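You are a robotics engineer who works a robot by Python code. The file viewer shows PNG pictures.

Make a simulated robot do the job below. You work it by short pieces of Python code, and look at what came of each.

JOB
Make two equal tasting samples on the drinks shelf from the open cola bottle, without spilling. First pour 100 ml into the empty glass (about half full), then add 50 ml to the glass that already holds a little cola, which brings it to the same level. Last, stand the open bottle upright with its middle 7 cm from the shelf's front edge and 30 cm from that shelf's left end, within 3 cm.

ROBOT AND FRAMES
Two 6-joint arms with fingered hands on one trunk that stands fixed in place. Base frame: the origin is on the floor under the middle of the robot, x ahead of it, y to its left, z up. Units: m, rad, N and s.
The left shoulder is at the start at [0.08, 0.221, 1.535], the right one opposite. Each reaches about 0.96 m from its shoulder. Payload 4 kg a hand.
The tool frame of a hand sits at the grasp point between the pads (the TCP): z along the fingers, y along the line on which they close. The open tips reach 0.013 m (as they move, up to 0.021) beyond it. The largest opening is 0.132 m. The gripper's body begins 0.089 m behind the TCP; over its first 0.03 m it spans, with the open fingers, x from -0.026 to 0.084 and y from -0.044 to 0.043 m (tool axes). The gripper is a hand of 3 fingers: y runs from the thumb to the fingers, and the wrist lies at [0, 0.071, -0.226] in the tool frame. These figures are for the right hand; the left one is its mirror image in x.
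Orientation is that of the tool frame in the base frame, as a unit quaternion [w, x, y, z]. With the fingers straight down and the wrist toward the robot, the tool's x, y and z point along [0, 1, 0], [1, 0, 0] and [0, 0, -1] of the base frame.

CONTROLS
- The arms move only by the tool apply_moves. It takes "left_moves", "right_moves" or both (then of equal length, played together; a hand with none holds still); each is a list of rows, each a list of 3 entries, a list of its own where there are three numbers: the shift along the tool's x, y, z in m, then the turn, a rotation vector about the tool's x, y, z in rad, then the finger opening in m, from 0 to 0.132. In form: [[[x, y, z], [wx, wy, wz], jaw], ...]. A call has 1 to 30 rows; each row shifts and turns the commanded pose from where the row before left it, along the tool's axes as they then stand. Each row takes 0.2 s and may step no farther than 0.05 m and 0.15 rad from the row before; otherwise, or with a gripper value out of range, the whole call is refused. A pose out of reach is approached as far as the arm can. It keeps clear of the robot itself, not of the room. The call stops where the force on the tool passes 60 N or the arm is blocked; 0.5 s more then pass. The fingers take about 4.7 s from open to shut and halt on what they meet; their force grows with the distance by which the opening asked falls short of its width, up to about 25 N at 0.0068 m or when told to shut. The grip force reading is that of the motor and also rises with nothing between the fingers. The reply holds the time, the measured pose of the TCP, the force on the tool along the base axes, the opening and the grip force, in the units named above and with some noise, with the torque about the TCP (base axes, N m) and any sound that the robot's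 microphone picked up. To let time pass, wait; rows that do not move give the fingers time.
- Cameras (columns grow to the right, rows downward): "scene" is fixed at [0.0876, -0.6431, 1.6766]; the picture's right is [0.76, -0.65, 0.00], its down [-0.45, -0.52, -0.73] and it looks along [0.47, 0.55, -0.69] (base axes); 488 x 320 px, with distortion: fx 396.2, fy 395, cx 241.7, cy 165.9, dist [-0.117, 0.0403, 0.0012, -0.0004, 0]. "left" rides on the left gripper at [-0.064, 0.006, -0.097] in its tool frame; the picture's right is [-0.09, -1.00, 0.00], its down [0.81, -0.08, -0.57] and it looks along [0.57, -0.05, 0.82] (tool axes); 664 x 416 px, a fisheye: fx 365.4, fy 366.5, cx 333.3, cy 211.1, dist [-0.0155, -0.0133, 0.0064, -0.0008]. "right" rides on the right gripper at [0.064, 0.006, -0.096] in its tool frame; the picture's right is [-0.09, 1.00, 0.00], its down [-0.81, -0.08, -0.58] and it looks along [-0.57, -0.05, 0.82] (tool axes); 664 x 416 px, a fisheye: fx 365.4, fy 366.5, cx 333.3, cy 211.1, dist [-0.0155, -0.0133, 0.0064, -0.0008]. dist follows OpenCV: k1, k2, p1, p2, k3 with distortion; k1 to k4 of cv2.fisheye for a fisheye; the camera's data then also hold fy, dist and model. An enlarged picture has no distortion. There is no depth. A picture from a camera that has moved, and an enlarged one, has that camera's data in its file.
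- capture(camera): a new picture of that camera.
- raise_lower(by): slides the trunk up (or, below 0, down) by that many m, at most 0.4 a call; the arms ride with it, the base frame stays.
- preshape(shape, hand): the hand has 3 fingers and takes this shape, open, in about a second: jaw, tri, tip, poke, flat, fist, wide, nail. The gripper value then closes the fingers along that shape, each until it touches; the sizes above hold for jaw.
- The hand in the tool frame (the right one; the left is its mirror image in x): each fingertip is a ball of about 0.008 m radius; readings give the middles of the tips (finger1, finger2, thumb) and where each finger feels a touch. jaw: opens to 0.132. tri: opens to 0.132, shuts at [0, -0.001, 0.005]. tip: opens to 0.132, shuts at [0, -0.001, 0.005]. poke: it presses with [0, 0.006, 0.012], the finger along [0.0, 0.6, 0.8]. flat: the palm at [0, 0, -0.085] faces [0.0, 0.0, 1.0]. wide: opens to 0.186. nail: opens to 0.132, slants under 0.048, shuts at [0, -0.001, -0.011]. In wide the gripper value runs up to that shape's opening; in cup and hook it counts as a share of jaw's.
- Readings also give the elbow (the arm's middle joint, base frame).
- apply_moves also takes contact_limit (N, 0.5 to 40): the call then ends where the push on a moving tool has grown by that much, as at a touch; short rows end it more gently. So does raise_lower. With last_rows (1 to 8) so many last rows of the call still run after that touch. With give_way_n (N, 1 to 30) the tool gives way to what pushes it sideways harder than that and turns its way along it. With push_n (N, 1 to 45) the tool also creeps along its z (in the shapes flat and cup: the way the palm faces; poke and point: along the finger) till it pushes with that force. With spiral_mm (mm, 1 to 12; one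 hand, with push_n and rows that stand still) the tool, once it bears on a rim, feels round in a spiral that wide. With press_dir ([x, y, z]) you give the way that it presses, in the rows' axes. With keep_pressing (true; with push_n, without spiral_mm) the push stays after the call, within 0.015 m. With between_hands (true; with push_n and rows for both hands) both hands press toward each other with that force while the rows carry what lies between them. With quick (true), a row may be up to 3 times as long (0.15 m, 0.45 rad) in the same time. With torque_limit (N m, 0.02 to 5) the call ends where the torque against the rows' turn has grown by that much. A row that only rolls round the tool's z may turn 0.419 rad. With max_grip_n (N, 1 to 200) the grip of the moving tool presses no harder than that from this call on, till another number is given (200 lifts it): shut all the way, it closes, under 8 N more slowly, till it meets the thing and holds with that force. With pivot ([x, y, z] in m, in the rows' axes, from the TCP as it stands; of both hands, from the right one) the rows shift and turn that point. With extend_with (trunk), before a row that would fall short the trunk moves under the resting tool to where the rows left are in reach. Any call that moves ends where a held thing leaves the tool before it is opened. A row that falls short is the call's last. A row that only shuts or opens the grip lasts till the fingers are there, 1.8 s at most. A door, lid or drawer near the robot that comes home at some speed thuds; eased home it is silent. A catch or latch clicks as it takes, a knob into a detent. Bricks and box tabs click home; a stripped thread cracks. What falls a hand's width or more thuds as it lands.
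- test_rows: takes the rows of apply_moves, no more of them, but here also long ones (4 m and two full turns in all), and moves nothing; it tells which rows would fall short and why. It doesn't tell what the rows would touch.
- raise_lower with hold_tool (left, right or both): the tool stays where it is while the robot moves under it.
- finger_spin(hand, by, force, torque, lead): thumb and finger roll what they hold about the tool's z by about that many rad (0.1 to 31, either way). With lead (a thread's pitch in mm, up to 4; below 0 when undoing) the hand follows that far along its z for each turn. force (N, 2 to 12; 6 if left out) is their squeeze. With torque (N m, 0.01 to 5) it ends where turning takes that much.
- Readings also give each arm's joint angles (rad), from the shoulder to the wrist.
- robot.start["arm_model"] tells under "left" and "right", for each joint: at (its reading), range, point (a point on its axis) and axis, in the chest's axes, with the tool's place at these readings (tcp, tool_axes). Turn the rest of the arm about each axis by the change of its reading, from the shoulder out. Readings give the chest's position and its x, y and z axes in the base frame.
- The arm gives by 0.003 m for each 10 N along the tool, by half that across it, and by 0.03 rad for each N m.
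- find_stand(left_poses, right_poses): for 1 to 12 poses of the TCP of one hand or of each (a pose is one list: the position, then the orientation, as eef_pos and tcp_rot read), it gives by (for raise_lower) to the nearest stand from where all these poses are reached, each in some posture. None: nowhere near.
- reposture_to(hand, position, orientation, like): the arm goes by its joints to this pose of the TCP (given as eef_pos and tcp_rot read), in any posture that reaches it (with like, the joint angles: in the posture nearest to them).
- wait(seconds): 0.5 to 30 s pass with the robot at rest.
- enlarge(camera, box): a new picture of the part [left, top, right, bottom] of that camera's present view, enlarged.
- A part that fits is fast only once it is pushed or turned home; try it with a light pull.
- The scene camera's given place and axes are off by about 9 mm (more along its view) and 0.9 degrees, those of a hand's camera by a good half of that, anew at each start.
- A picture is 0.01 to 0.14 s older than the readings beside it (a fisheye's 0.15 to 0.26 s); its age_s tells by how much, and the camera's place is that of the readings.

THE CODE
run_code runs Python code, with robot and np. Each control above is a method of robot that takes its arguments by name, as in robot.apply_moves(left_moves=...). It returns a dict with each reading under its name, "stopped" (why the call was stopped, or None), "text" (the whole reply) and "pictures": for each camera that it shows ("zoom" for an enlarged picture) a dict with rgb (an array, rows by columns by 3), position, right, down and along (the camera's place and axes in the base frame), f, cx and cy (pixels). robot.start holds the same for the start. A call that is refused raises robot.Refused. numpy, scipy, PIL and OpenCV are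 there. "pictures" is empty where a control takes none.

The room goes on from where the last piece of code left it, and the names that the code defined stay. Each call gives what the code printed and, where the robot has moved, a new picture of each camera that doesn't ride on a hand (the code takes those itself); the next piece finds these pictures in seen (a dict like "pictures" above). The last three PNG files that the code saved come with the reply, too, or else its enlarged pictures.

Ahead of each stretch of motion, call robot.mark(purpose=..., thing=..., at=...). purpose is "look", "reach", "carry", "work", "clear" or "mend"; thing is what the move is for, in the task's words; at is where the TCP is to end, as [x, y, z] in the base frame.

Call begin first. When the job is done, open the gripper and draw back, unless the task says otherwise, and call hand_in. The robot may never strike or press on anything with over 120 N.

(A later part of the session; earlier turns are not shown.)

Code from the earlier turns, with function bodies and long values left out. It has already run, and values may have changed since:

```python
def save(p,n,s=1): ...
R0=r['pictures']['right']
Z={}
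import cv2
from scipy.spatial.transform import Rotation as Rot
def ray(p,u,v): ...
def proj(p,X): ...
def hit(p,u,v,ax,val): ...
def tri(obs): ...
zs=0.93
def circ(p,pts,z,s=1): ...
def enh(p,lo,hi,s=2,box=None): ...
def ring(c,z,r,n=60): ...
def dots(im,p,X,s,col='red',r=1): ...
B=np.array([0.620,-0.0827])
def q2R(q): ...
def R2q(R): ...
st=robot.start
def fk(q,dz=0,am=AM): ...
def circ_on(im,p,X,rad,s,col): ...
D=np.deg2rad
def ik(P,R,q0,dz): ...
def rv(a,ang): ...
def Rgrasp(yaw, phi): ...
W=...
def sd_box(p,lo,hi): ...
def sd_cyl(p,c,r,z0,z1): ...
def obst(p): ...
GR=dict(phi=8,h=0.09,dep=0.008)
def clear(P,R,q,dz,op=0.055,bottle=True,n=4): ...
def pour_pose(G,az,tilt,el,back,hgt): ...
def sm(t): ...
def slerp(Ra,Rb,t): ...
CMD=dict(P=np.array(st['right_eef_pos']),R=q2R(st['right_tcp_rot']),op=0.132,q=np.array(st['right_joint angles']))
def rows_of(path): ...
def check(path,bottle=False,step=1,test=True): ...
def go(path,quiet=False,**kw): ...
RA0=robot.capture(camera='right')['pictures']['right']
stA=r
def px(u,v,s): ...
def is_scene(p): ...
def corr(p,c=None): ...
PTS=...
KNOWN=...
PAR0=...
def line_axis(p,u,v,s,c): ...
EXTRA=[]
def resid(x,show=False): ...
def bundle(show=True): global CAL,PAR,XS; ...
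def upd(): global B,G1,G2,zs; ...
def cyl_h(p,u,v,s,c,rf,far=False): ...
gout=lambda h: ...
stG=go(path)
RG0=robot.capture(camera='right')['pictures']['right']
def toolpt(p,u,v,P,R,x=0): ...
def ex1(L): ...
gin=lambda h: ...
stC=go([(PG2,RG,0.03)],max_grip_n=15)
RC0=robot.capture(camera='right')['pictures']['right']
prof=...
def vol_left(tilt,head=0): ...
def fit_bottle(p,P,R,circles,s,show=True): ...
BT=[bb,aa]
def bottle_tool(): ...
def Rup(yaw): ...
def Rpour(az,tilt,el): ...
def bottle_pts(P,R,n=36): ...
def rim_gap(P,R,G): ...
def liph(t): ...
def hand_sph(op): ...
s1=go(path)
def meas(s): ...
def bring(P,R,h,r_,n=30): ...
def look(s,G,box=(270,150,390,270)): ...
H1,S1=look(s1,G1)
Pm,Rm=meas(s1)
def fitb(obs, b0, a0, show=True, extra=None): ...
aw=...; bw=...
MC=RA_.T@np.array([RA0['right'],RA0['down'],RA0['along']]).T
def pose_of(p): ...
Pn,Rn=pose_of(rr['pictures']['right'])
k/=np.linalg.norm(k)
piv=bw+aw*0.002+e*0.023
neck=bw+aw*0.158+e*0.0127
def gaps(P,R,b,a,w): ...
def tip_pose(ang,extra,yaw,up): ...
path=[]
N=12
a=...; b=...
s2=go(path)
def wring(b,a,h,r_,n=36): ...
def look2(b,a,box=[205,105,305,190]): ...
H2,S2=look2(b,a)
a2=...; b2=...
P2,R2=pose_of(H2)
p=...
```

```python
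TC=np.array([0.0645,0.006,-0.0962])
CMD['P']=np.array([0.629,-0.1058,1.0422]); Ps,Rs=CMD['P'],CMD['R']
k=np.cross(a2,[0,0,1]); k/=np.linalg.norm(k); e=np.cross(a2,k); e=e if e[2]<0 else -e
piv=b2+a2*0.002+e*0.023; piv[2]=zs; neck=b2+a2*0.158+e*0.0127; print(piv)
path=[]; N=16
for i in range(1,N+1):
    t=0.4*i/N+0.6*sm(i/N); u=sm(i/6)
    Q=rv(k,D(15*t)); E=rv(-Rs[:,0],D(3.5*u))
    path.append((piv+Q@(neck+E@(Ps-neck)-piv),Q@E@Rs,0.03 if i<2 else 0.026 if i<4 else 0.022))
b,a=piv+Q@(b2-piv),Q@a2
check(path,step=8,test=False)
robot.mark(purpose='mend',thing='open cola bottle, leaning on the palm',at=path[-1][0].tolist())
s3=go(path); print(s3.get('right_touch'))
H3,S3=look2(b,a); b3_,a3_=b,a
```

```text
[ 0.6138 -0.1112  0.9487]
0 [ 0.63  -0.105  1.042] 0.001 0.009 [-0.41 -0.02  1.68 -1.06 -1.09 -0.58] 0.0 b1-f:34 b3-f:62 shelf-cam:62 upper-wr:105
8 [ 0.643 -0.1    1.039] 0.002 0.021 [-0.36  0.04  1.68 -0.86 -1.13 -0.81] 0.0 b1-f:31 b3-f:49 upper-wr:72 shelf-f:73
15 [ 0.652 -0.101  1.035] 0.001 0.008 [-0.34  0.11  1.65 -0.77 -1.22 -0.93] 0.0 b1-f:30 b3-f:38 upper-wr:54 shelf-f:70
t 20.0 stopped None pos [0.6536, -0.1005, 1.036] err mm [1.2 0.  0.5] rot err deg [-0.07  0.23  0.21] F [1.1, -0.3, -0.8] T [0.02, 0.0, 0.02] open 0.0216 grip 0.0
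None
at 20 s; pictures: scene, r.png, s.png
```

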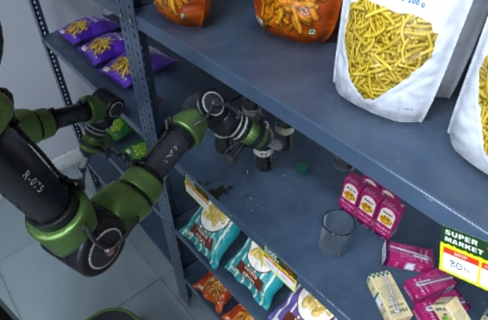

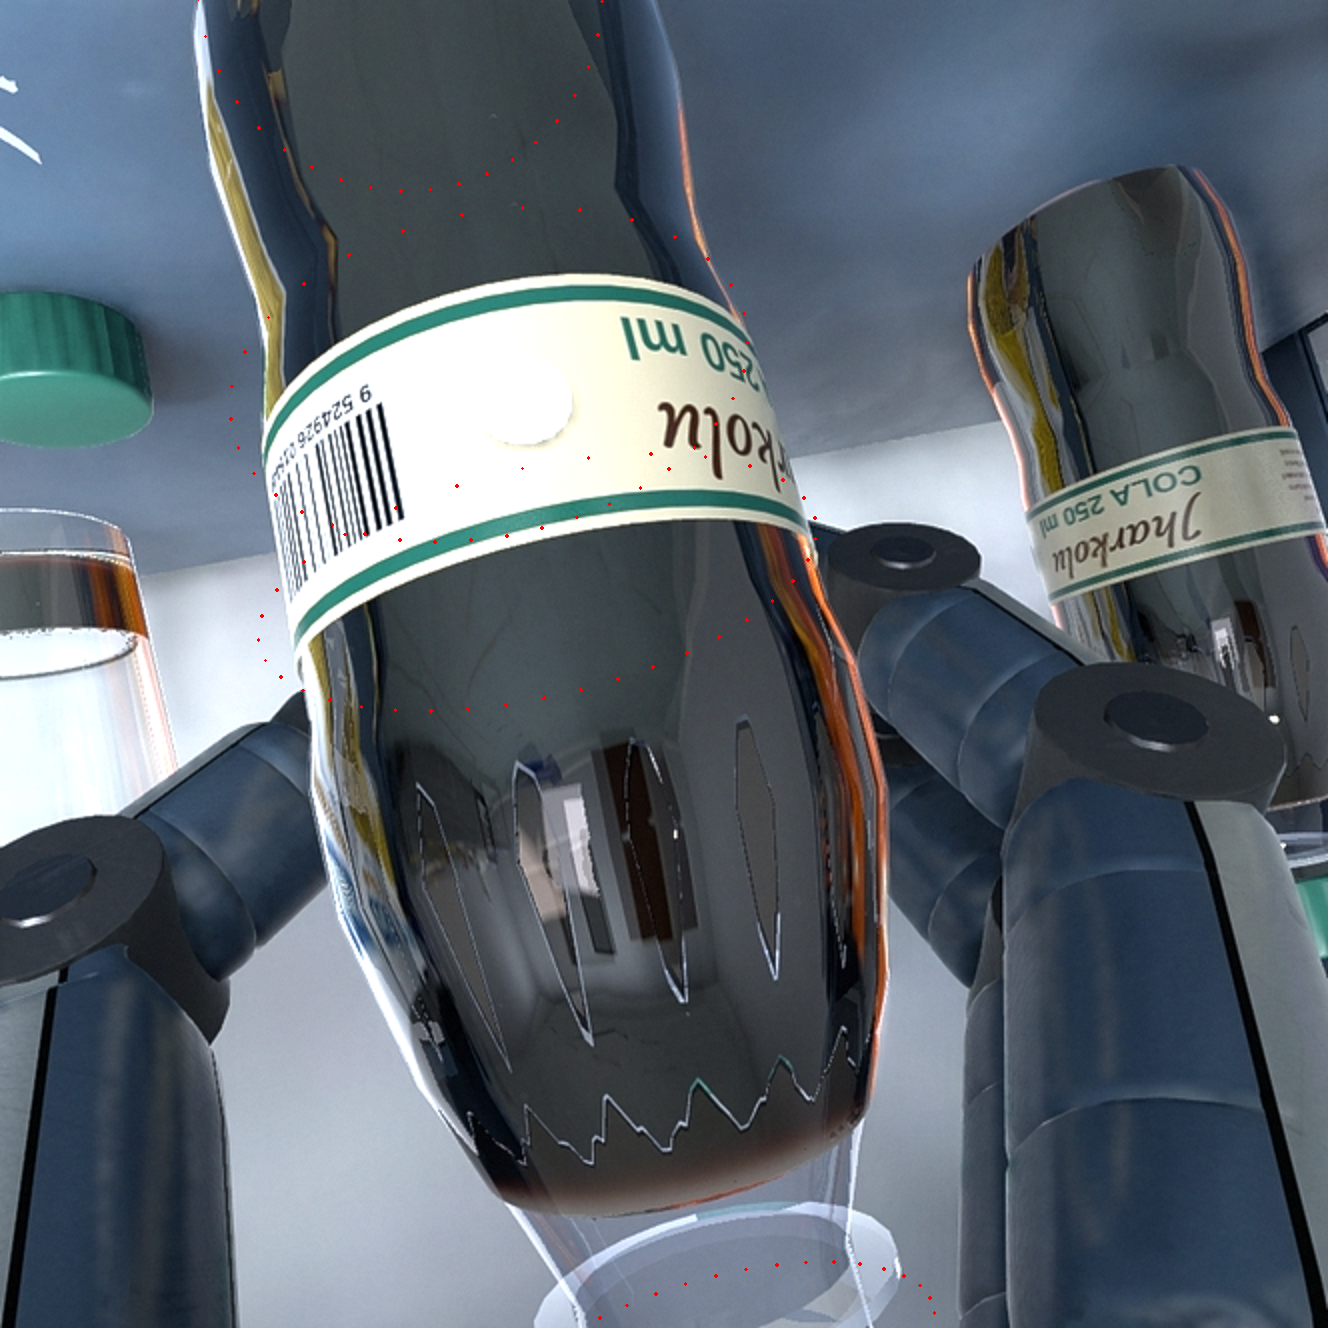

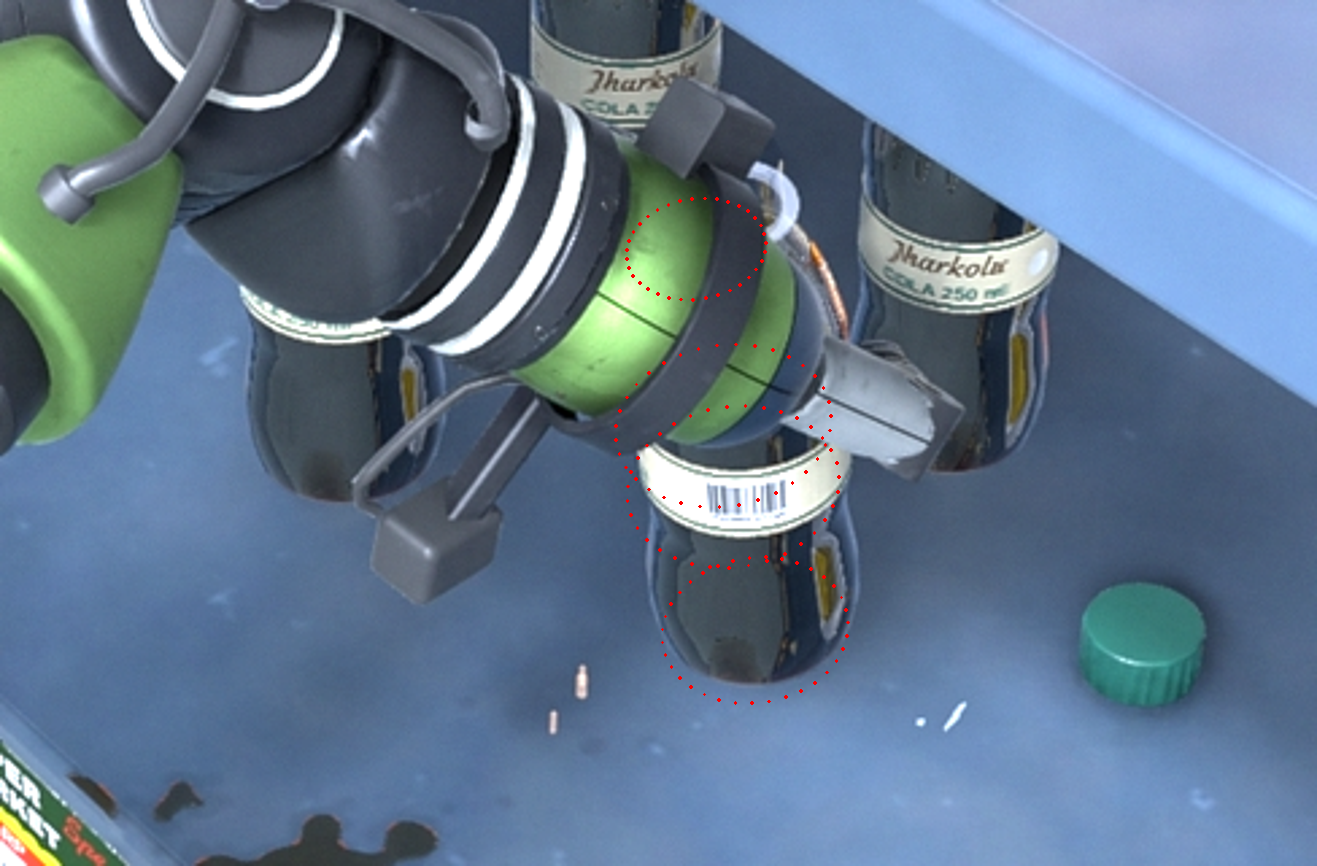

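```python
p=H3
b3_,a3_=fitb([(p,2,0.061,.0265,[(290,383),(370,320),(470,285),(560,274),(660,282),(735,318)],1),(p,2,0.084,.0265,[(320,638),(400,587),(500,548),(620,524),(720,520),(795,535)],1),
  (p,2,0.146,.0163,[(535,1322),(560,1282),(640,1232),(740,1205),(820,1203),(885,1230),(901,1275)],1),(S3,2.7,0.146,.0163,[(765,163),(790,180),(800,208),(788,236)],0.2)],b3_,a3_)
P3,R3=pose_of(H3); print(P3,CMD['P'])
print(gaps(P3,R3,b3_,a3_,0.022))
for h in (0,.06,.08,.1,.12,.146,.1615): print(h,R3.T@(b3_+a3_*h-P3))
print(s3['right_fingertips'])
```

```text
base [ 0.6352 -0.1098  0.9492] axis [-0.0931  0.0047  0.9956] tilt 5.35 res mm [ 0.1  0.2  0.1 -0.1 -0.2 -0.  -0.2 -0.1  0.2  0.2 -0.  -0.1 -0.3 -0.2
 -0.1 -0.1 -0.   0.1 -0.6  0.5  0.3 -0.  -0.2]
[ 0.652  -0.101   1.0355] [ 0.6524 -0.1005  1.0355]
[('f1', [-1, 4, 18]), ('f2', [9, 9, 13]), ('th', [-3, -1, 15])]
0 [ 0.0753 -0.0193  0.0421]
0.06 [ 0.0347 -0.009  -0.0008]
0.08 [ 0.0211 -0.0056 -0.0151]
0.1 [ 0.0076 -0.0021 -0.0294]
0.12 [-0.006   0.0013 -0.0437]
0.146 [-0.0236  0.0058 -0.0623]
0.1615 [-0.0341  0.0085 -0.0734]
[[0.012, 0.0197, 0.0047], [-0.0111, 0.0189, 0.0056], [0.0, -0.02, 0.0044]]
at 20 s; pictures: none, as the robot has not moved
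```

```python
Ps,Rs=CMD['P'],CMD['R']
ops=[0.026,0.030,0.034,0.038,0.042,0.046,0.050,0.055,0.060,0.065,0.070,0.075]
path=[(Ps+np.array([0.002,-0.006,0])*(i+1)/len(ops),Rs,o) for i,o in enumerate(ops)]
robot.mark(purpose='mend',thing='open cola bottle, back onto its base',at=path[-1][0].tolist())
s4=go(path); print(s4.get('right_touch'),s4['right_fingertips'])
H4,S4=look2(np.array([0.635,-0.1098,zs]),np.array([0,0,1.]))
```

```text
t 24.8 stopped None pos [0.6538, -0.1062, 1.0365] err mm [-0.6  0.3  1. ] rot err deg [-0.07  0.23  0.21] F [0.4, 0.3, 0.9] T [0.01, -0.01, 0.0] open 0.0742 grip 0.1
None [[0.0121, 0.0449, 0.0056], [-0.0126, 0.0454, 0.0066], [-0.0001, -0.0457, 0.0034]]
at 25 s; pictures: scene, r.png, s.png
```

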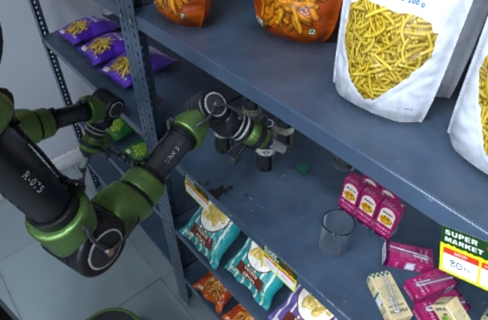

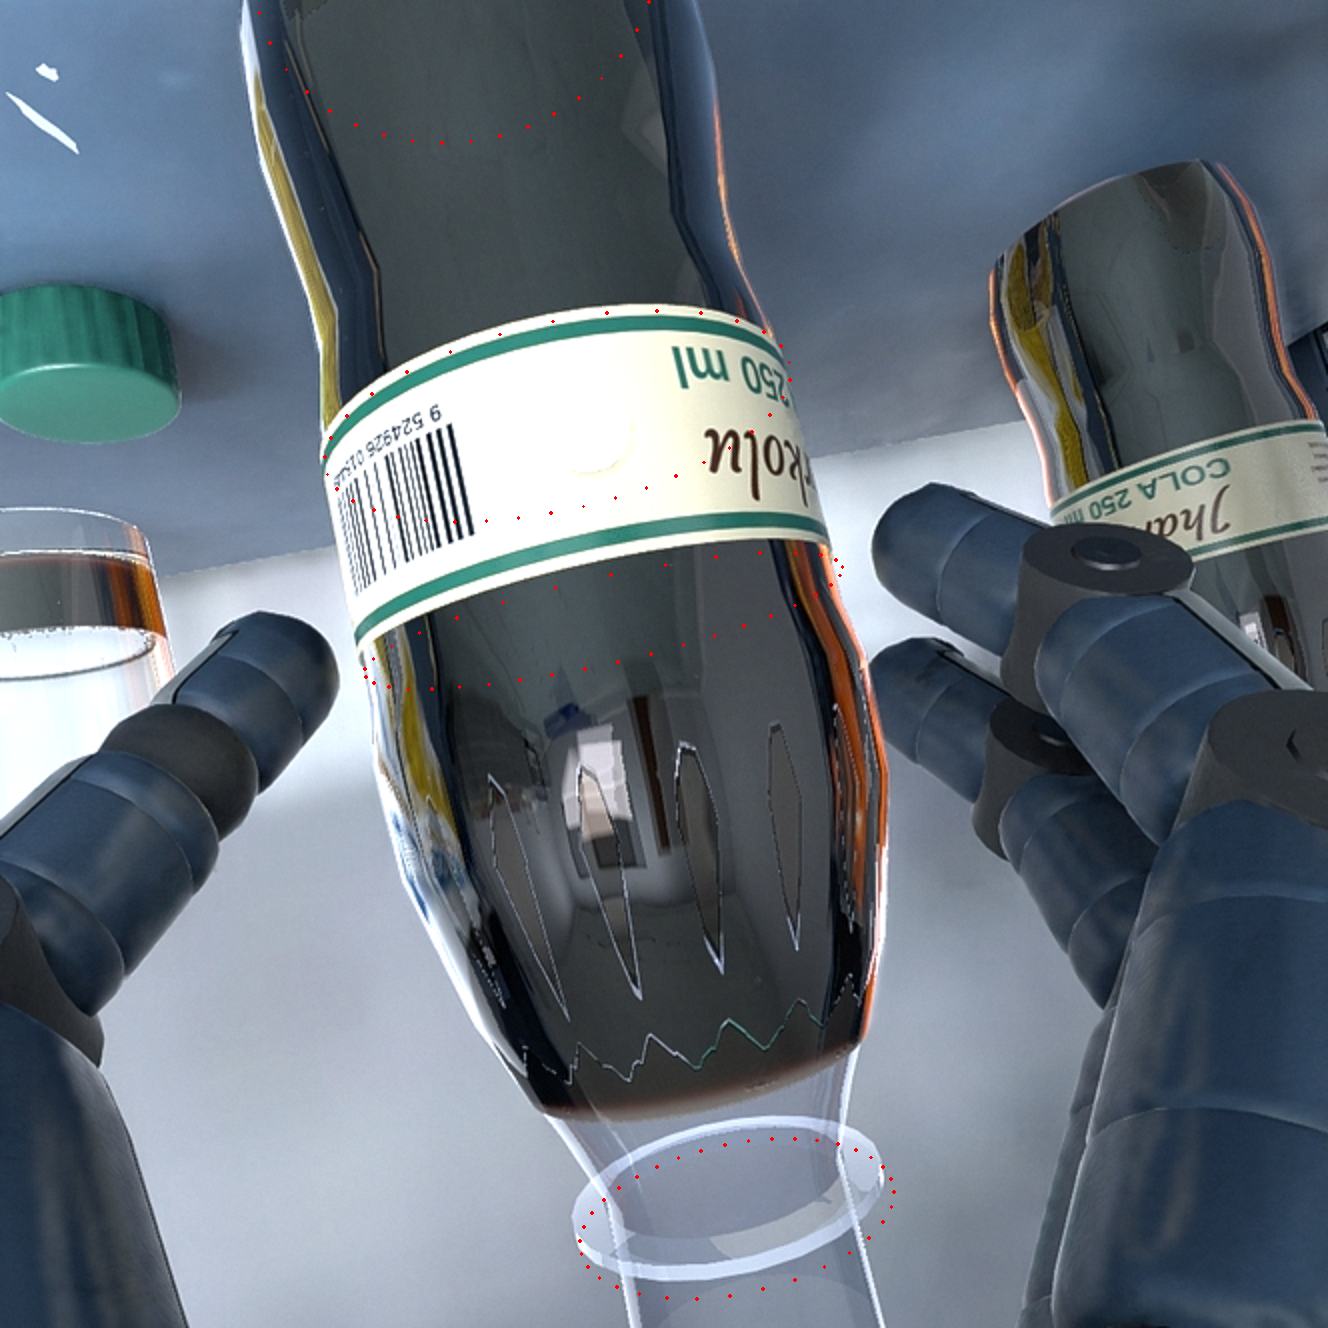

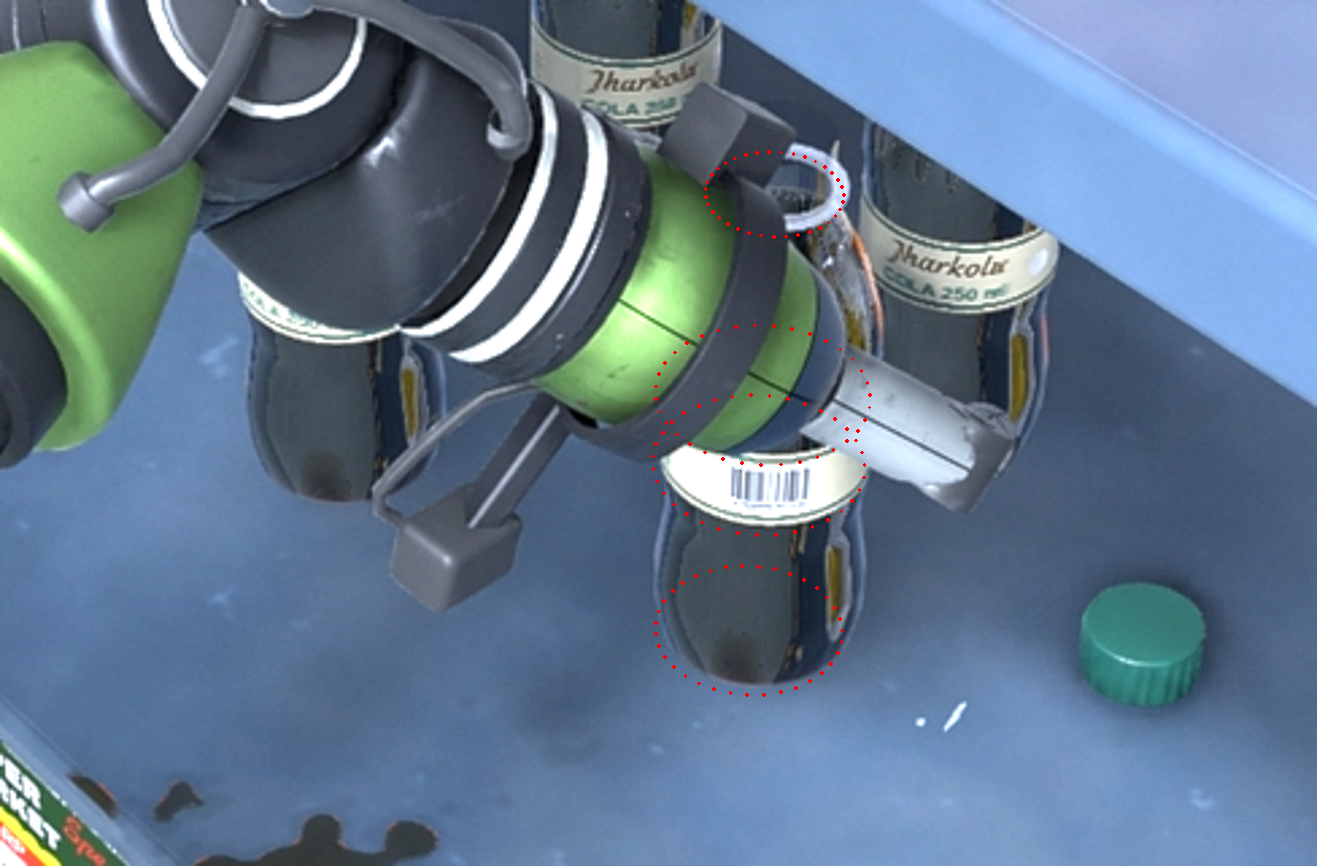

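```python
def avgpose(s,p):
    P,R=meas(s); P2,R2=pose_of(p); return (P+P2)/2,slerp(R,R2,0.5)
def tips_w(s,p,avg):
    P,R=avgpose(s,p) if avg else pose_of(p); return P+np.array(s['right_fingertips'])@R.T
tA=tips_w(stA,RA0,0); tAs=tips_w(stA,RA0,1); t1s=tips_w(s1,H1,1); t4=tips_w(s4,H4,0); tG=tips_w(stG,RG0,0)
KNOWN[:]=[(tA[0],Z['c5'],232,225,1),(tA[1],Z['c5'],188,447,1),(tA[2],Z['b5'],378,302,1),(tAs[0],Z['a5'],476,280,2.5),(tAs[1],Z['a5'],513,159,2.5),(tAs[2],Z['a5'],995,558,2.5),
 (t1s[0],Z['a11'],710,238,2.7),(t1s[1],Z['a11'],728,144,2.7),(t1s[2],Z['a11'],890,303,2.7),(t4[0],H4,941,547,2),(t4[1],H4,925,696,2),(t4[2],H4,271,674,2)]
PAR0.update(Cx=0.637,Cy=-0.109)
for v in 'G4':
    for j in range(6): PAR0['n%s%d'%(v,j)]=0.
def nudge(p,P,v):
    e=np.array([P['n%s%d'%(v,j)] for j in range(6)]); Q=Rot.from_rotvec(e[3:]).as_matrix(); q=dict(p); q['position']=p['position']+e[:3]
    for a in('right','down','along'): q[a]=Q@p[a]
    return q
def ex1(L):
    sil,cr,P,z,c=L['sil'],L['cr'],L['P'],L['z'],L['c']; n=lambda p:nudge(p,P,'G'); h4=nudge(H4,P,'4'); C=np.array([P['Cx'],P['Cy']]); X=dict(zip(PTS,L['Xs']))
    return np.r_[sil(n(Z['b8']),[(205,275),(328,635),(500,1170),(960,315),(1036,565),(1196,1060)],2,L['g2'],L['gf']),
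      sil(n(RG0),[(481,360),(510,490),(846,325),(840,470)],2,L['Bc'],lambda h:P['rl']),
      cr(n(Z['c8']),[(161,425),(212,583),(350,680),(495,702),(630,678),(775,568),(828,425)],1.5,L['Bc'],z+P['hr']+0.0007,P['rr']),
      L['pr'](X['cap'],n(Z['b8']),790,284,2,.0005),L['pr'](np.r_[L['g2'],z+P['gh']],n(Z['b8']),858,1137,2,.001),
      L['pr'](X['s1'],h4,47,72,2,.0005),L['pr'](X['s2'],h4,42,122,2,.0005),L['pr'](X['cap'],h4,86,404,2,.0007),
      L['pr'](np.r_[C,z+P['hr']],h4,728,1198,2,.0005),sil(h4,[(322,450),(360,645),(778,345),(830,545)],2,C,lambda h:P['rl']),sil(h4,[(573,1225),(884,1172)],2,C,lambda h:P['rr']),
      sil(S4,[(661,462),(869,460)],2.7,C,lambda h:P['rl']),cr(S4,[(795,143),(830,158),(849,190),(830,220),(795,231)],2.7,C,z+P['hr'],P['rr']),
      np.array([P['n%s%d'%(v,j)]/(0.0013 if j<3 else 0.005) for v in 'G4' for j in range(6)])]
EXTRA[:]=[ex1]; bundle(True); upd()
Bn=np.array([PAR['Cx'],PAR['Cy']]); h4=corr(nudge(H4,PAR,'4'))
lv=[line_axis(h4,u,v,2,Bn)[:2] for u,v in[(541,1108),(860,1045),(573,1225),(884,1172)]]; print('level/ring now',np.array(lv)-[0,zs])
lv=[line_axis(corr(Z['a4']),u,v,2,B)[:2] for u,v in[(606,1075),(829,1057),(608,1139),(832,1123)]]; print('before',np.array(lv)-[0,zs])
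print('first grip, bottle in tool', pose_of(RG0)[1].T@(np.r_[B,zs+.086]-pose_of(nudge(RG0,PAR,'G'))[0]))
```

```text
prior [ 0.2 -0.9  2.1 -0.6  0.5  0.2 -0.1 -0.3 -1.2  1.6 -0.9 -1.4]
g1 [ 0.1  0.1  0.1 -0.1 -0.1 -0.1]
g2 [-0.3 -0.3 -0.3  0.3  0.3  0.3]
g3 [-0. -0. -0.  0.  0.  0.]
sp [ 0.1  0.   0.1 -0.1 -0.  -0.2  0.1]
s1 [-0.   0.2  0.1 -0.1 -0.2 -0.2 -0. ]
s2 [-0.3  0.3 -0.  -0.1 -0.5  0.1 -0.2]
s3 [-0.1 -0.4 -0.3  0.1  0.4 -0.   0.2]
s4 [-0.  -0.1 -0.   0.   0.1  0.   0. ]
cap [-0.2  0.2 -0.  -0.1 -0.4 -0.4]
tips [ 0.  -0.  -0.1 -0.1  0.1  0.1  0.2  0.6  0.4  0.5 -0.5 -0.1  1.  -0.1
  0.5 -0.2 -0.2 -0.3 -1.1 -0.3 -1.1  0.3 -0.3 -0.1 -0.4 -0.6 -0.8 -0.4
  0.7  0.1 -0.2  0.5  0.3  0.2  0.2  0.8]
ring [ 0.3  0.5  0.7  0.1 -0.3 -0.3]
g1b [-0.1  0.9 -0.2 -0.3  0.1 -0.1]
g1r [ 0.1 -0.1 -0.   0.8  0.2 -0.1  0.6 -0.4  0.8  0.2]
g2b [-0.2 -0.2  0.1  0.5  0.  -0.5 -0.3]
g2s [ 0.2  0.  -0.2 -0.  -0.1 -0.3]
g1s [ 0.4  0.4 -0.7]
g2h [-0.3  1.3 -1.1]
lab [0.3 0.1 0.3 0.  1.2 1.6]
rr [-0.6 -0.  -0.2 -0. ]
x0 [-0.4 -0.9  0.4  0.6 -0.4 -0.2  0.3 -0.5  0.5 -0.5  0.2  0.1 -0.1 -0.2
  0.  -0.1  0.1  0.1  0.4 -0.   0.7  1.4  0.   0.1  0.1  0.1  0.4  0.2
  0.3  0.2 -0.3  0.6  0.4 -0.  -0.8 -0.1 -0.5 -0.6 -0.4 -0.5 -0.4 -0.4
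 -1.1  1.7  0.1 -0.6  0.7  1.3 -1.   0.   0.3 -0.9  0.1 -0.3  0.6  0.7
  0.1 -0.2 -0.7  0.5]
[ 0.0009 -0.0046  0.0191 -0.0054  0.0043  0.0017 -0.0002 -0.0008 -0.0061
  0.0079 -0.0046 -0.007 ]
{'zs': '0.9499+-0.0008', 'Bx': '0.6082+-0.0009', 'By': '-0.1005+-0.0007', 'hr': '0.1441+-0.0008', 'G1x': '0.5731+-0.0013', 'G1y': '-0.3859+-0.0015', 'G2x': '0.7994+-0.0019', 'G2y': '-0.2381+-0.0013', 'gh': '0.0862+-0.0006', 'gr0': '0.0300+-0.0002', 'gr1': '0.0342+-0.0002', 'rr': '0.0162+-0.0002', 'rl': '0.0260+-0.0002', 'Cx': '0.6345+-0.0010', 'Cy': '-0.1071+-0.0008', 'nG0': '-0.0013+-0.0008', 'nG1': '0.0001+-0.0006', 'nG2': '0.0004+-0.0009', 'nG3': '-0.0045+-0.0032', 'nG4': '0.0003+-0.0036', 'nG5': '-0.0016+-0.0019', 'n40': '0.0008+-0.0009', 'n41': '0.0010+-0.0008', 'n42': '0.0001+-0.0008', 'n43': '-0.0008+-0.0031', 'n44': '-0.0035+-0.0045', 'n45': '0.0025+-0.0046'}
level/ring now [[0.0168 0.1312]
 [0.0167 0.1318]
 [0.016  0.143 ]
 [0.016  0.1442]]
before [[0.0154 0.1345]
 [0.0164 0.1344]
 [0.0159 0.1439]
 [0.0162 0.1441]]
first grip, bottle in tool [-0.0012  0.0005 -0.0102]
at 25 s; pictures: none, as the robot has not moved
```

```python
sc_=0.989
prof*=sc_; BH=0.1615*sc_; GH=PAR['gh']; CIR=[(0.0603,.0261),(0.083,.0261),(0.1442,.0162),(BH,.0126)]
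hh=np.linspace(0,BH,60); rr_=np.interp(hh,*prof.T)+0.0005; hh=np.r_[hh,0.144]; rr_=np.r_[rr_,0.0162]
b1c=circ(corr(Z['a2']),[(70,325),(110,365),(160,376),(210,365),(245,330)],zs+.003,2)[0]; b3c=circ(corr(Z['a2']),[(683,300),(720,335),(765,345),(810,337),(850,305)],zs+.003,2)[0]
ct=tri([(corr(Z['c3']),308/2,88/2),(corr(Z['c4']),1254/2,964/2)])[0]; ct0=tri([(corr(Z['c3']),252/2,135/2),(corr(Z['c4']),1150/2,990/2)])[0]
print(b1c,b3c,ct0,ct)
print('b3 check',tri([(corr(Z['a2']),783/2,95/2),(corr(RG0),1050/2,215/2)]))
W.update(bs=[b1c+.001,np.array([0.72,0.04]),b3c+.0015],cart=([ct0[0],-0.48],[0.76,ct[1]]),xf=0.468)
GR.update(phi=10,h=0.082,dep=-0.004)
ph=D(10); ax=np.array([-np.cos(ph),0,-np.sin(ph)]); BT[:]=[np.array([0,0,0.004])-ax*0.082,ax]
RG=Rgrasp(8,10); PG=np.r_[Bn,zs]-RG@BT[0]; print(PG)
Ps,Rs=CMD['P'],CMD['R']; path=[]; N=8
for i in range(1,N+1):
    t=0.3*i/N+0.7*sm(i/N); path.append((Ps+(PG-Ps)*t,slerp(Rs,RG,t),0.075))
check(path,step=2,test=False)
print([min(min(g) for n,g in gaps(p,r,np.r_[Bn,zs],np.array([0,0,1.]),0.075)) for p,r,o in path])
```

```text
[0.5985 0.0157] [ 0.7282 -0.0813] [ 0.6695 -0.3218  1.0495] [ 0.6983 -0.3203  1.0493]
b3 check (array([ 0.7132, -0.0277,  1.0095]), [0.05074491382608039, 0.05074491382608031])
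[ 0.6306 -0.1077  1.0325]
0 [ 0.653 -0.107  1.035] 0.002 0.038 [-0.34  0.09  1.65 -0.8  -1.18 -0.9 ] 0.0 b1-f:30 b3-f:39 upper-wr:62 shelf-th:68
2 [ 0.646 -0.107  1.034] 0.004 0.084 [-0.37  0.03  1.64 -0.97 -1.08 -0.69] 0.0 b1-f:30 b3-f:46 shelf-cam:61 b2-f:88
4 [ 0.639 -0.107  1.034] 0.004 0.093 [-0.41 -0.03  1.58 -1.22 -1.   -0.38] 0.0 b1-f:29 shelf-cam:39 b3-f:55 b2-f:94
6 [ 0.632 -0.108  1.033] 0.003 0.066 [-0.44 -0.04  1.5  -1.45 -0.99 -0.1 ] 0.0 shelf-cam:21 b1-f:30 b3-f:63 b2-f:98
7 [ 0.631 -0.108  1.033] 0.002 0.038 [-0.44 -0.04  1.47 -1.5  -1.   -0.03] 0.0 shelf-cam:16 b1-f:30 b3-f:64 b2-f:100
[13, 12, 12, 12, 12, 11, 11, 11]
at 25 s; pictures: none, as the robot has not moved
```

```python
robot.mark(purpose='mend',thing='open cola bottle, new grip across its middle',at=PG.tolist())
s5=go(path); print(s5['right_fingertips'])
def look2(b,a,box=[205,105,305,190],hb=[225,150,435,412]):
    S=robot.enlarge(camera='scene',box=box)['pictures']['zoom']; H=robot.enlarge(camera='right',box=hb)['pictures']['zoom']
    for p,sc,nm in((H,2,'r'),(S,2.7,'s')):
        im=enh(p,0,170,sc)
        for h,r_ in CIR: dots(im,corr(p),wring(b,a,h,r_),sc,'red',1.4)
        im.save(nm+'.png')
    return H,S
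H5,S5=look2(np.r_[Bn,zs],np.array([0,0,1.]))
```

```text
t 27.0 stopped None pos [0.6299, -0.1061, 1.0331] err mm [-0.7  1.6  0.6] rot err deg [0.14 0.18 0.21] F [-0.3, 0.5, 0.6] T [-0.02, -0.02, -0.03] open 0.0743 grip 0.0
[[0.0121, 0.0449, 0.0056], [-0.0126, 0.0454, 0.0066], [-0.0001, -0.0457, 0.0034]]
at 27 s; pictures: scene, r.png, s.png
```

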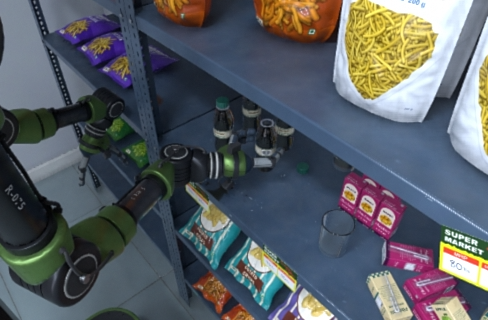

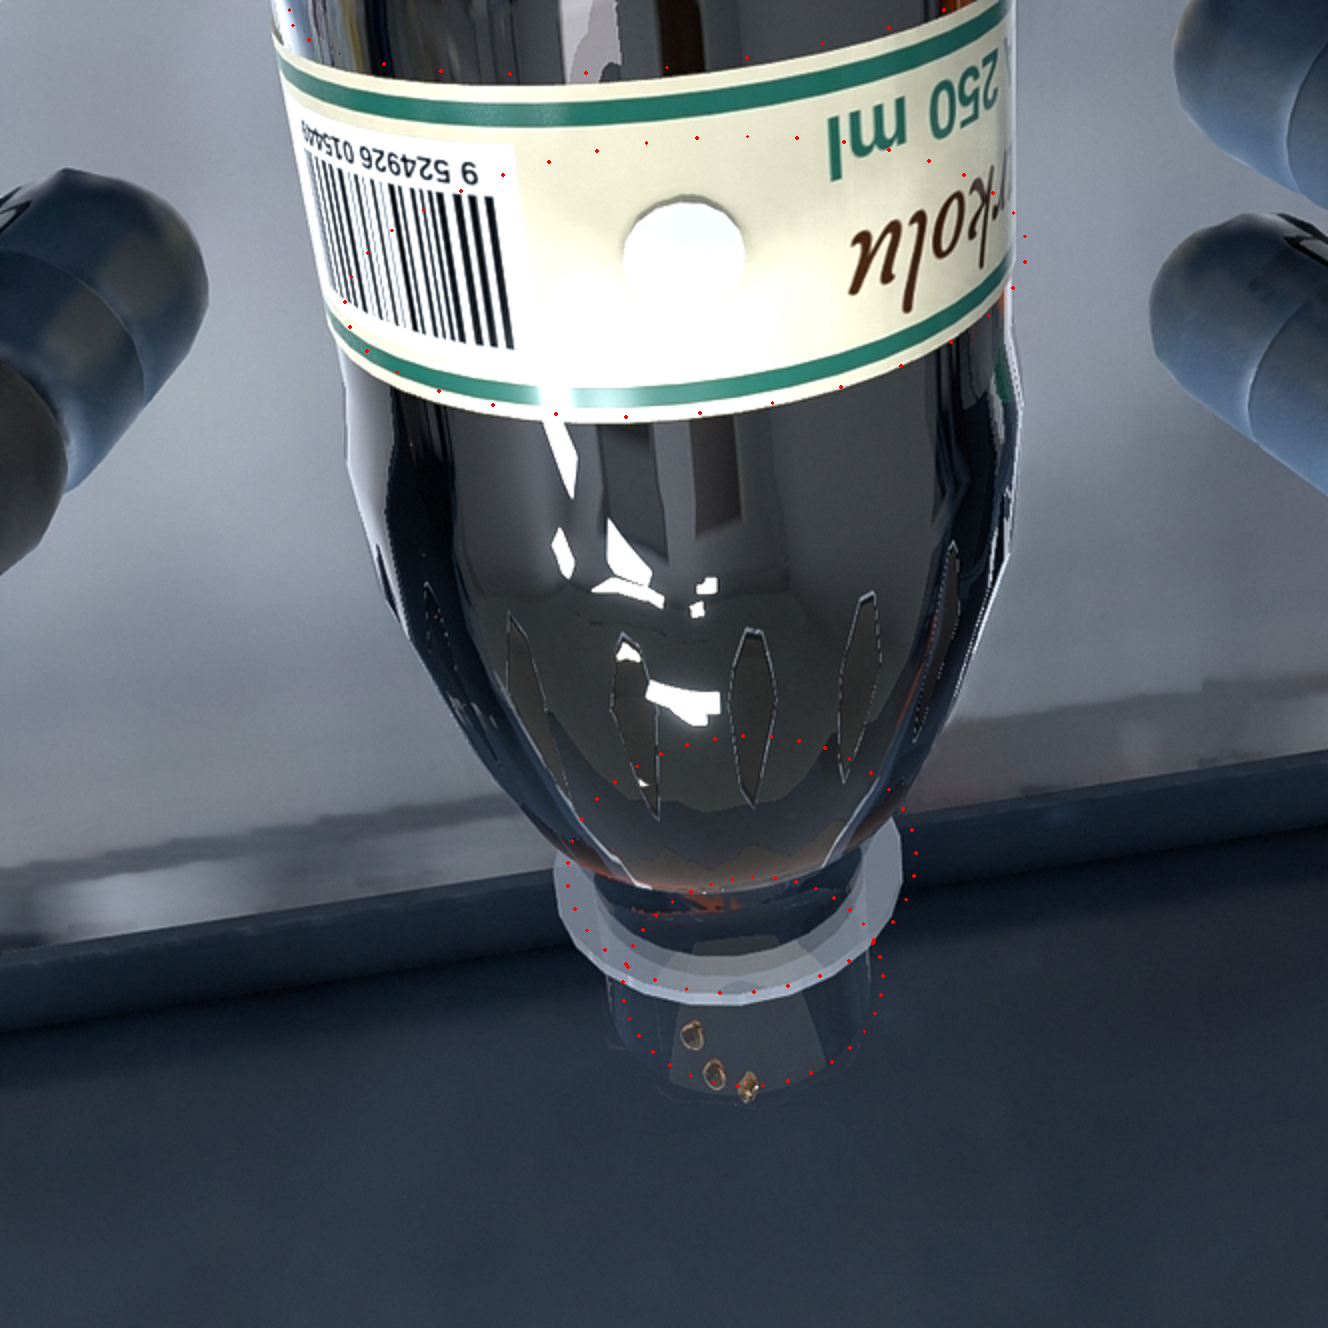

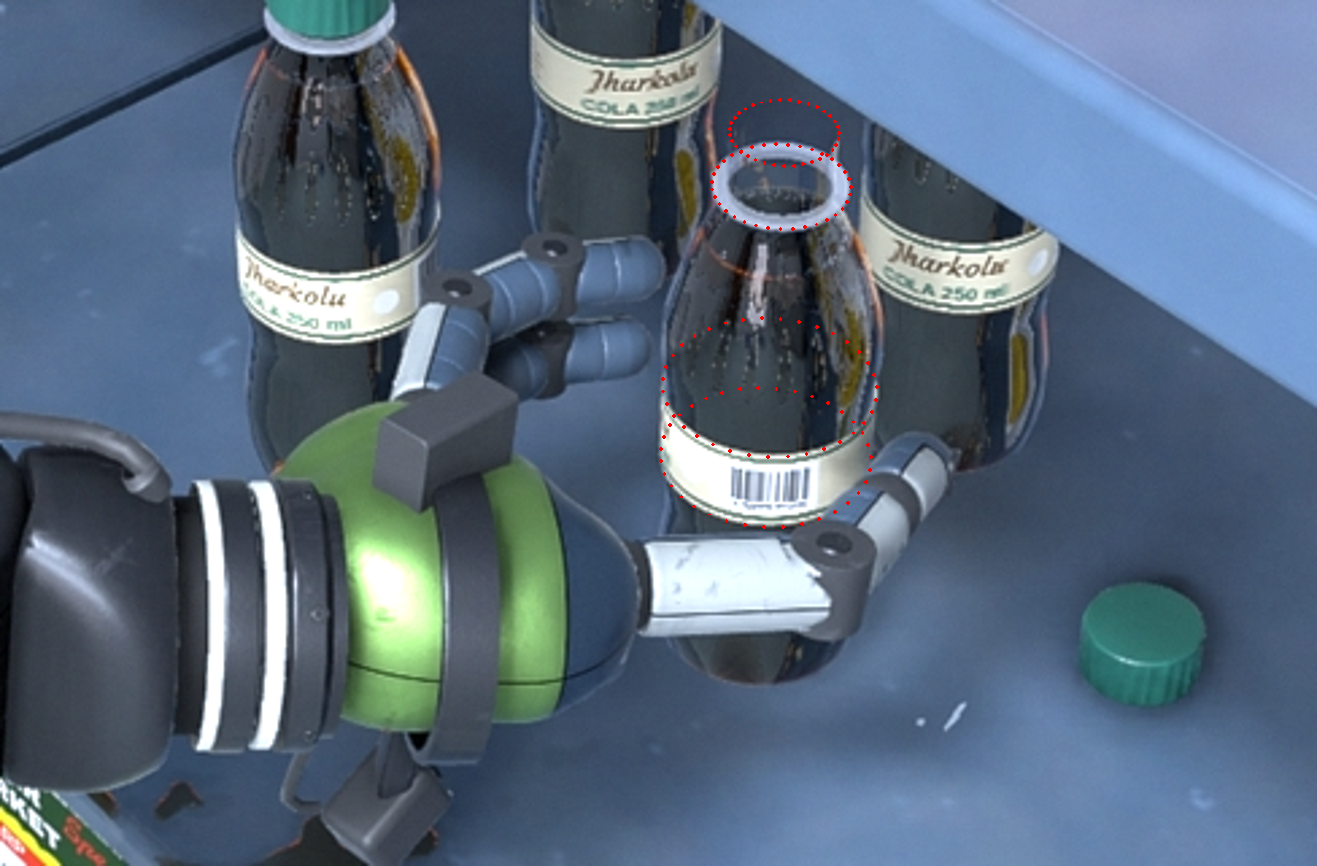

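```python
p=H5
b5,a5=fitb([(p,2,*CIR[0],[(330,68),(430,83),(560,86),(700,77),(850,48),(960,10)],1),(p,2,*CIR[1],[(360,365),(450,404),(560,422),(700,419),(850,389),(970,332)],1),
  (p,2,0.1448,.0162,[(556,885),(575,940),(640,990),(725,1006),(810,985),(875,938),(902,870)],1)],np.r_[Bn,zs],[0,0,1])
P5,R5=pose_of(H5); print('centre in tool',R5.T@(b5+a5*0.082-P5))
robot.mark(purpose='reach',thing='open cola bottle',at=PG.tolist())
s6=go([(PG,RG,0.06),(PG,RG,0.03)],max_grip_n=18); print(s6['right_fingertips'],s6.get('right_touch'))
H6,S6=look2(np.r_[Bn,zs],np.array([0,0,1.]))
```

```text
base [ 0.6359 -0.1077  0.951 ] axis [-0.0056 -0.0045  1.    ] tilt 0.41 res mm [-0.2  0.   0.  -0.1  0.   0.  -0.2  0.2  0.1  0.1 -0.  -0.2 -0.   0.1
  0.  -0.1  0.1  0.   0. ]
centre in tool [-0.0014 -0.0017  0.006 ]
t 28.8 stopped None pos [0.6304, -0.1072, 1.0323] err mm [-0.2  0.5 -0.2] rot err deg [0.14 0.18 0.21] F [0.5, -0.4, 0.3] T [-0.02, 0.0, -0.03] open 0.0452 grip 17.9
[[0.012, 0.0311, 0.0049], [-0.0121, 0.031, 0.0041], [0.0006, -0.0299, 0.0027]] [[0.0109, 0.0247, 0.0047], [-0.0125, 0.025, 0.0035], [0.0004, -0.0239, 0.0039]]
at 29 s; pictures: scene, r.png, s.png
```

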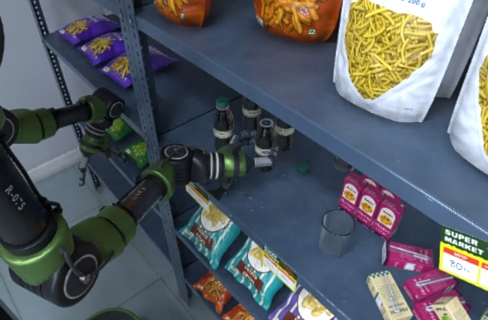

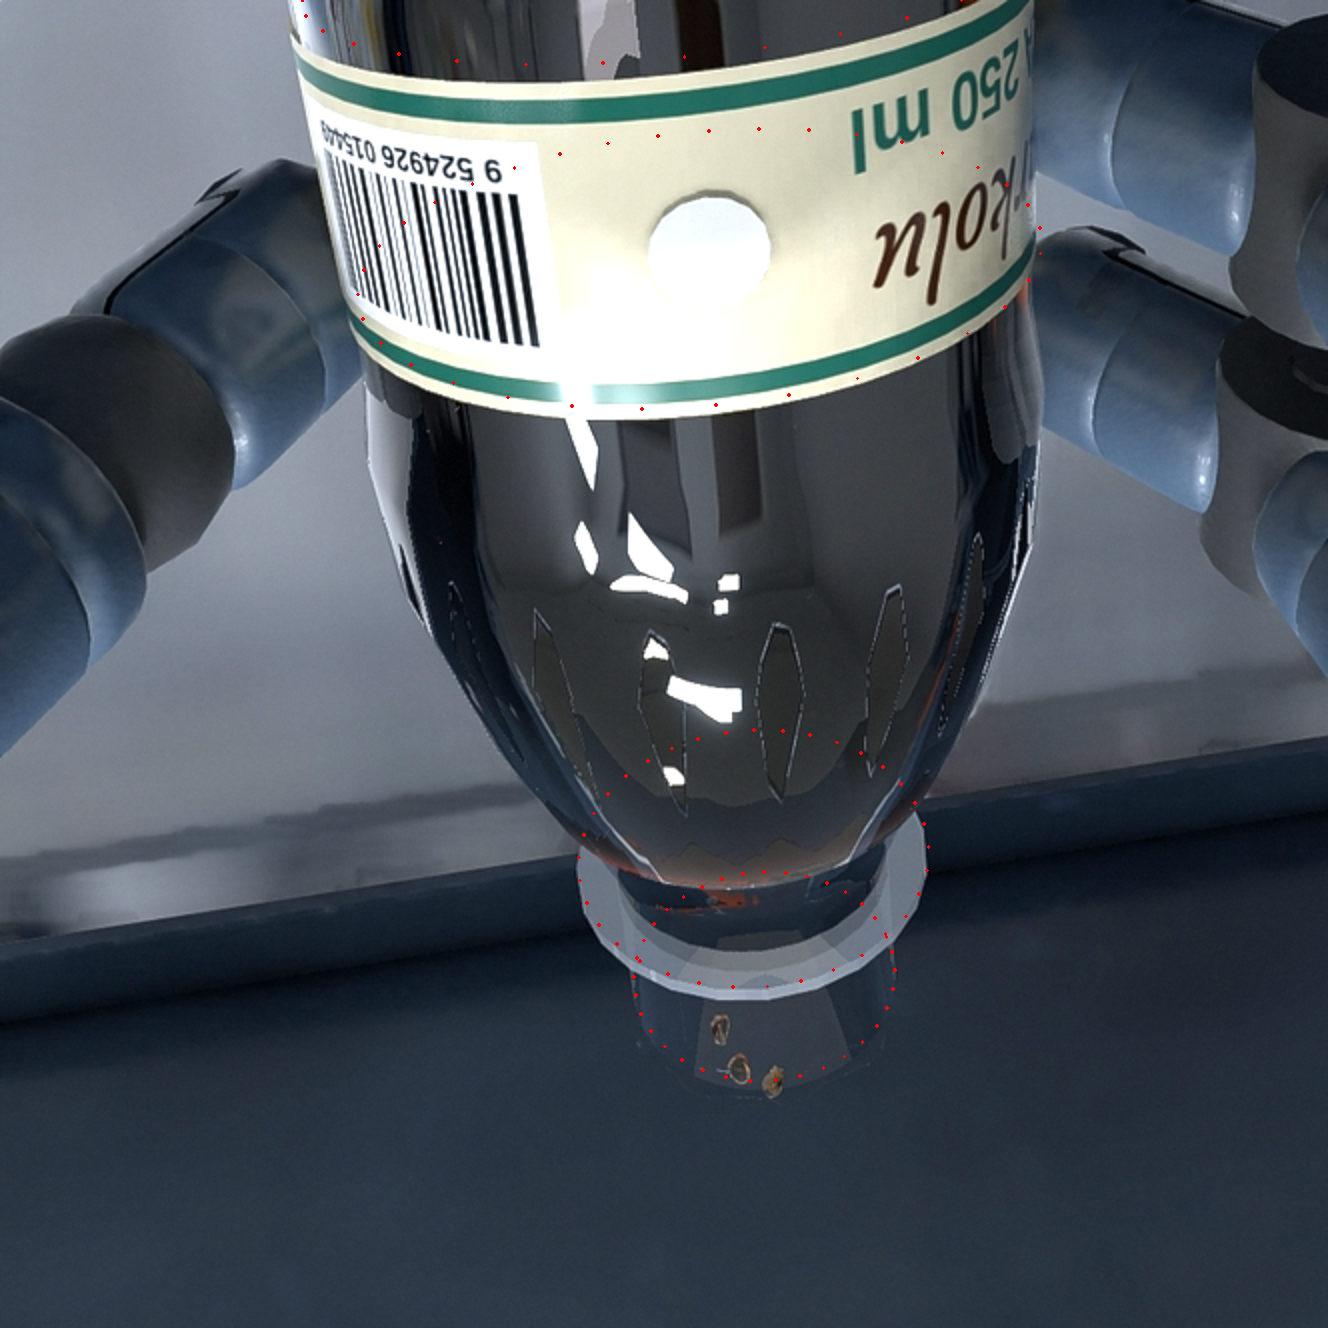

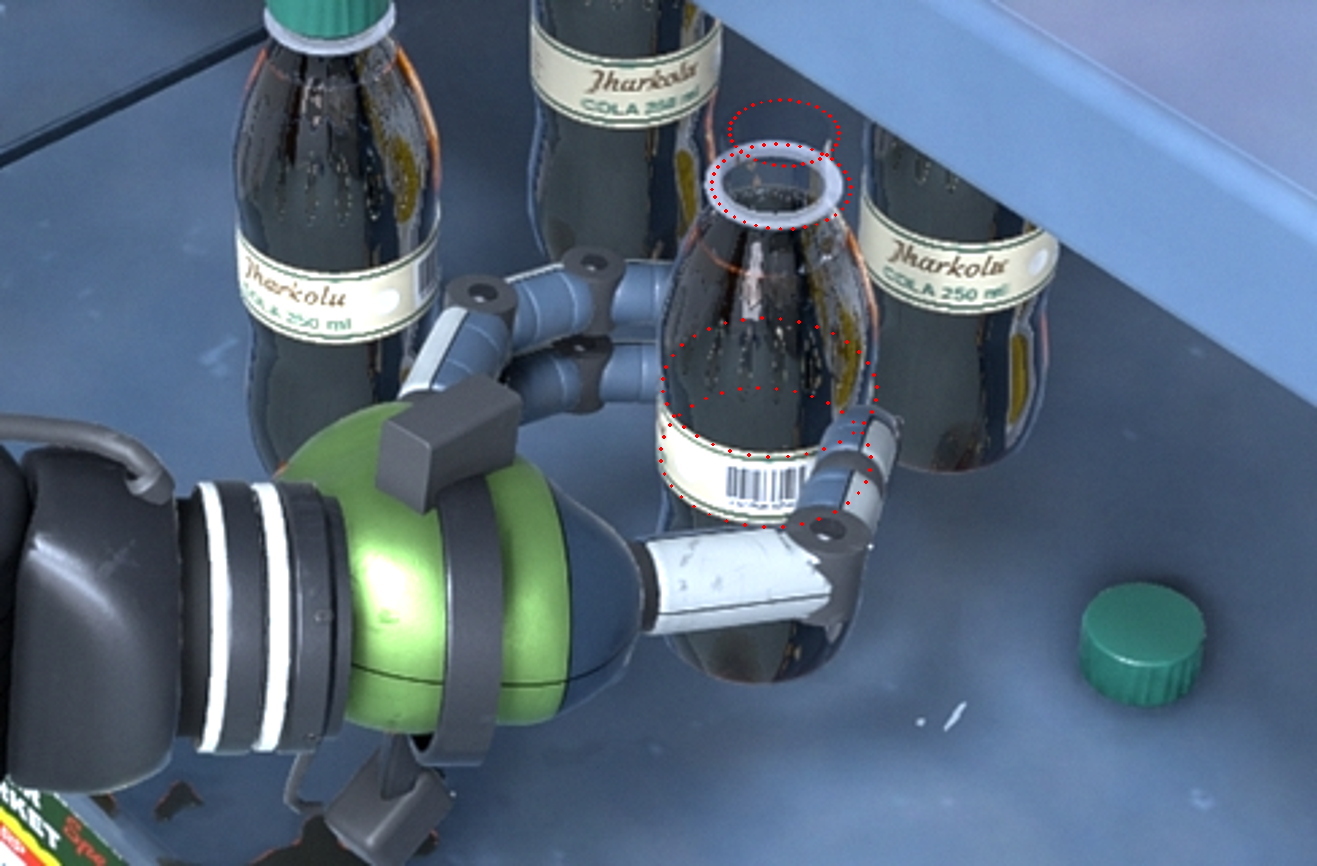

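```python
robot.mark(purpose='carry',thing='open cola bottle to the empty glass',at=[0.556,-0.30,1.055])
s7=go([(PG+[0,0,z],RG,0.03) for z in (0.001,0.0025,0.004,0.005)],max_grip_n=18); print(s7['right_fingertips'],s7.get('right_touch'))
def track(Ha,Hb,boxes=[(170,80,275,180),(425,25,510,155),(285,430,470,510)]):
    out=[]
    for x0,y0,x1,y1 in boxes:
        g=lambda p:cv2.Laplacian(cv2.GaussianBlur(cv2.cvtColor(p['rgb'],cv2.COLOR_RGB2GRAY).astype(np.float32),(0,0),1.5),-1)
        m=cv2.matchTemplate(g(Hb),g(Ha)[y0:y1,x0:x1],cv2.TM_CCOEFF_NORMED); _,mx,_,loc=cv2.minMaxLoc(m); out.append((loc[0]-x0,loc[1]-y0,round(mx,2)))
    return out
H7,S7=look2(np.r_[Bn,zs+0.005],np.array([0,0,1.])); print(track(H6,H7),H7['f'])
```

```text
t 30.0 stopped None pos [0.6295, -0.1073, 1.0386] err mm [-1.1  0.4  1.1] rot err deg [0.14 0.18 0.21] F [-0.7, 0.5, -3.0] T [0.01, 0.01, -0.01] open 0.0451 grip 18.3
[[0.012, 0.0311, 0.0049], [-0.0121, 0.031, 0.0041], [0.0006, -0.0299, 0.0027]] [[0.0124, 0.0258, 0.0036], [-0.0116, 0.0255, 0.0039], [0.0005, -0.0241, 0.0039]]
[(-1, -1, 0.98), (-1, 0, 0.96), (-1, -1, 0.95)] 817.1
at 30 s; pictures: scene, r.png, s.png
```

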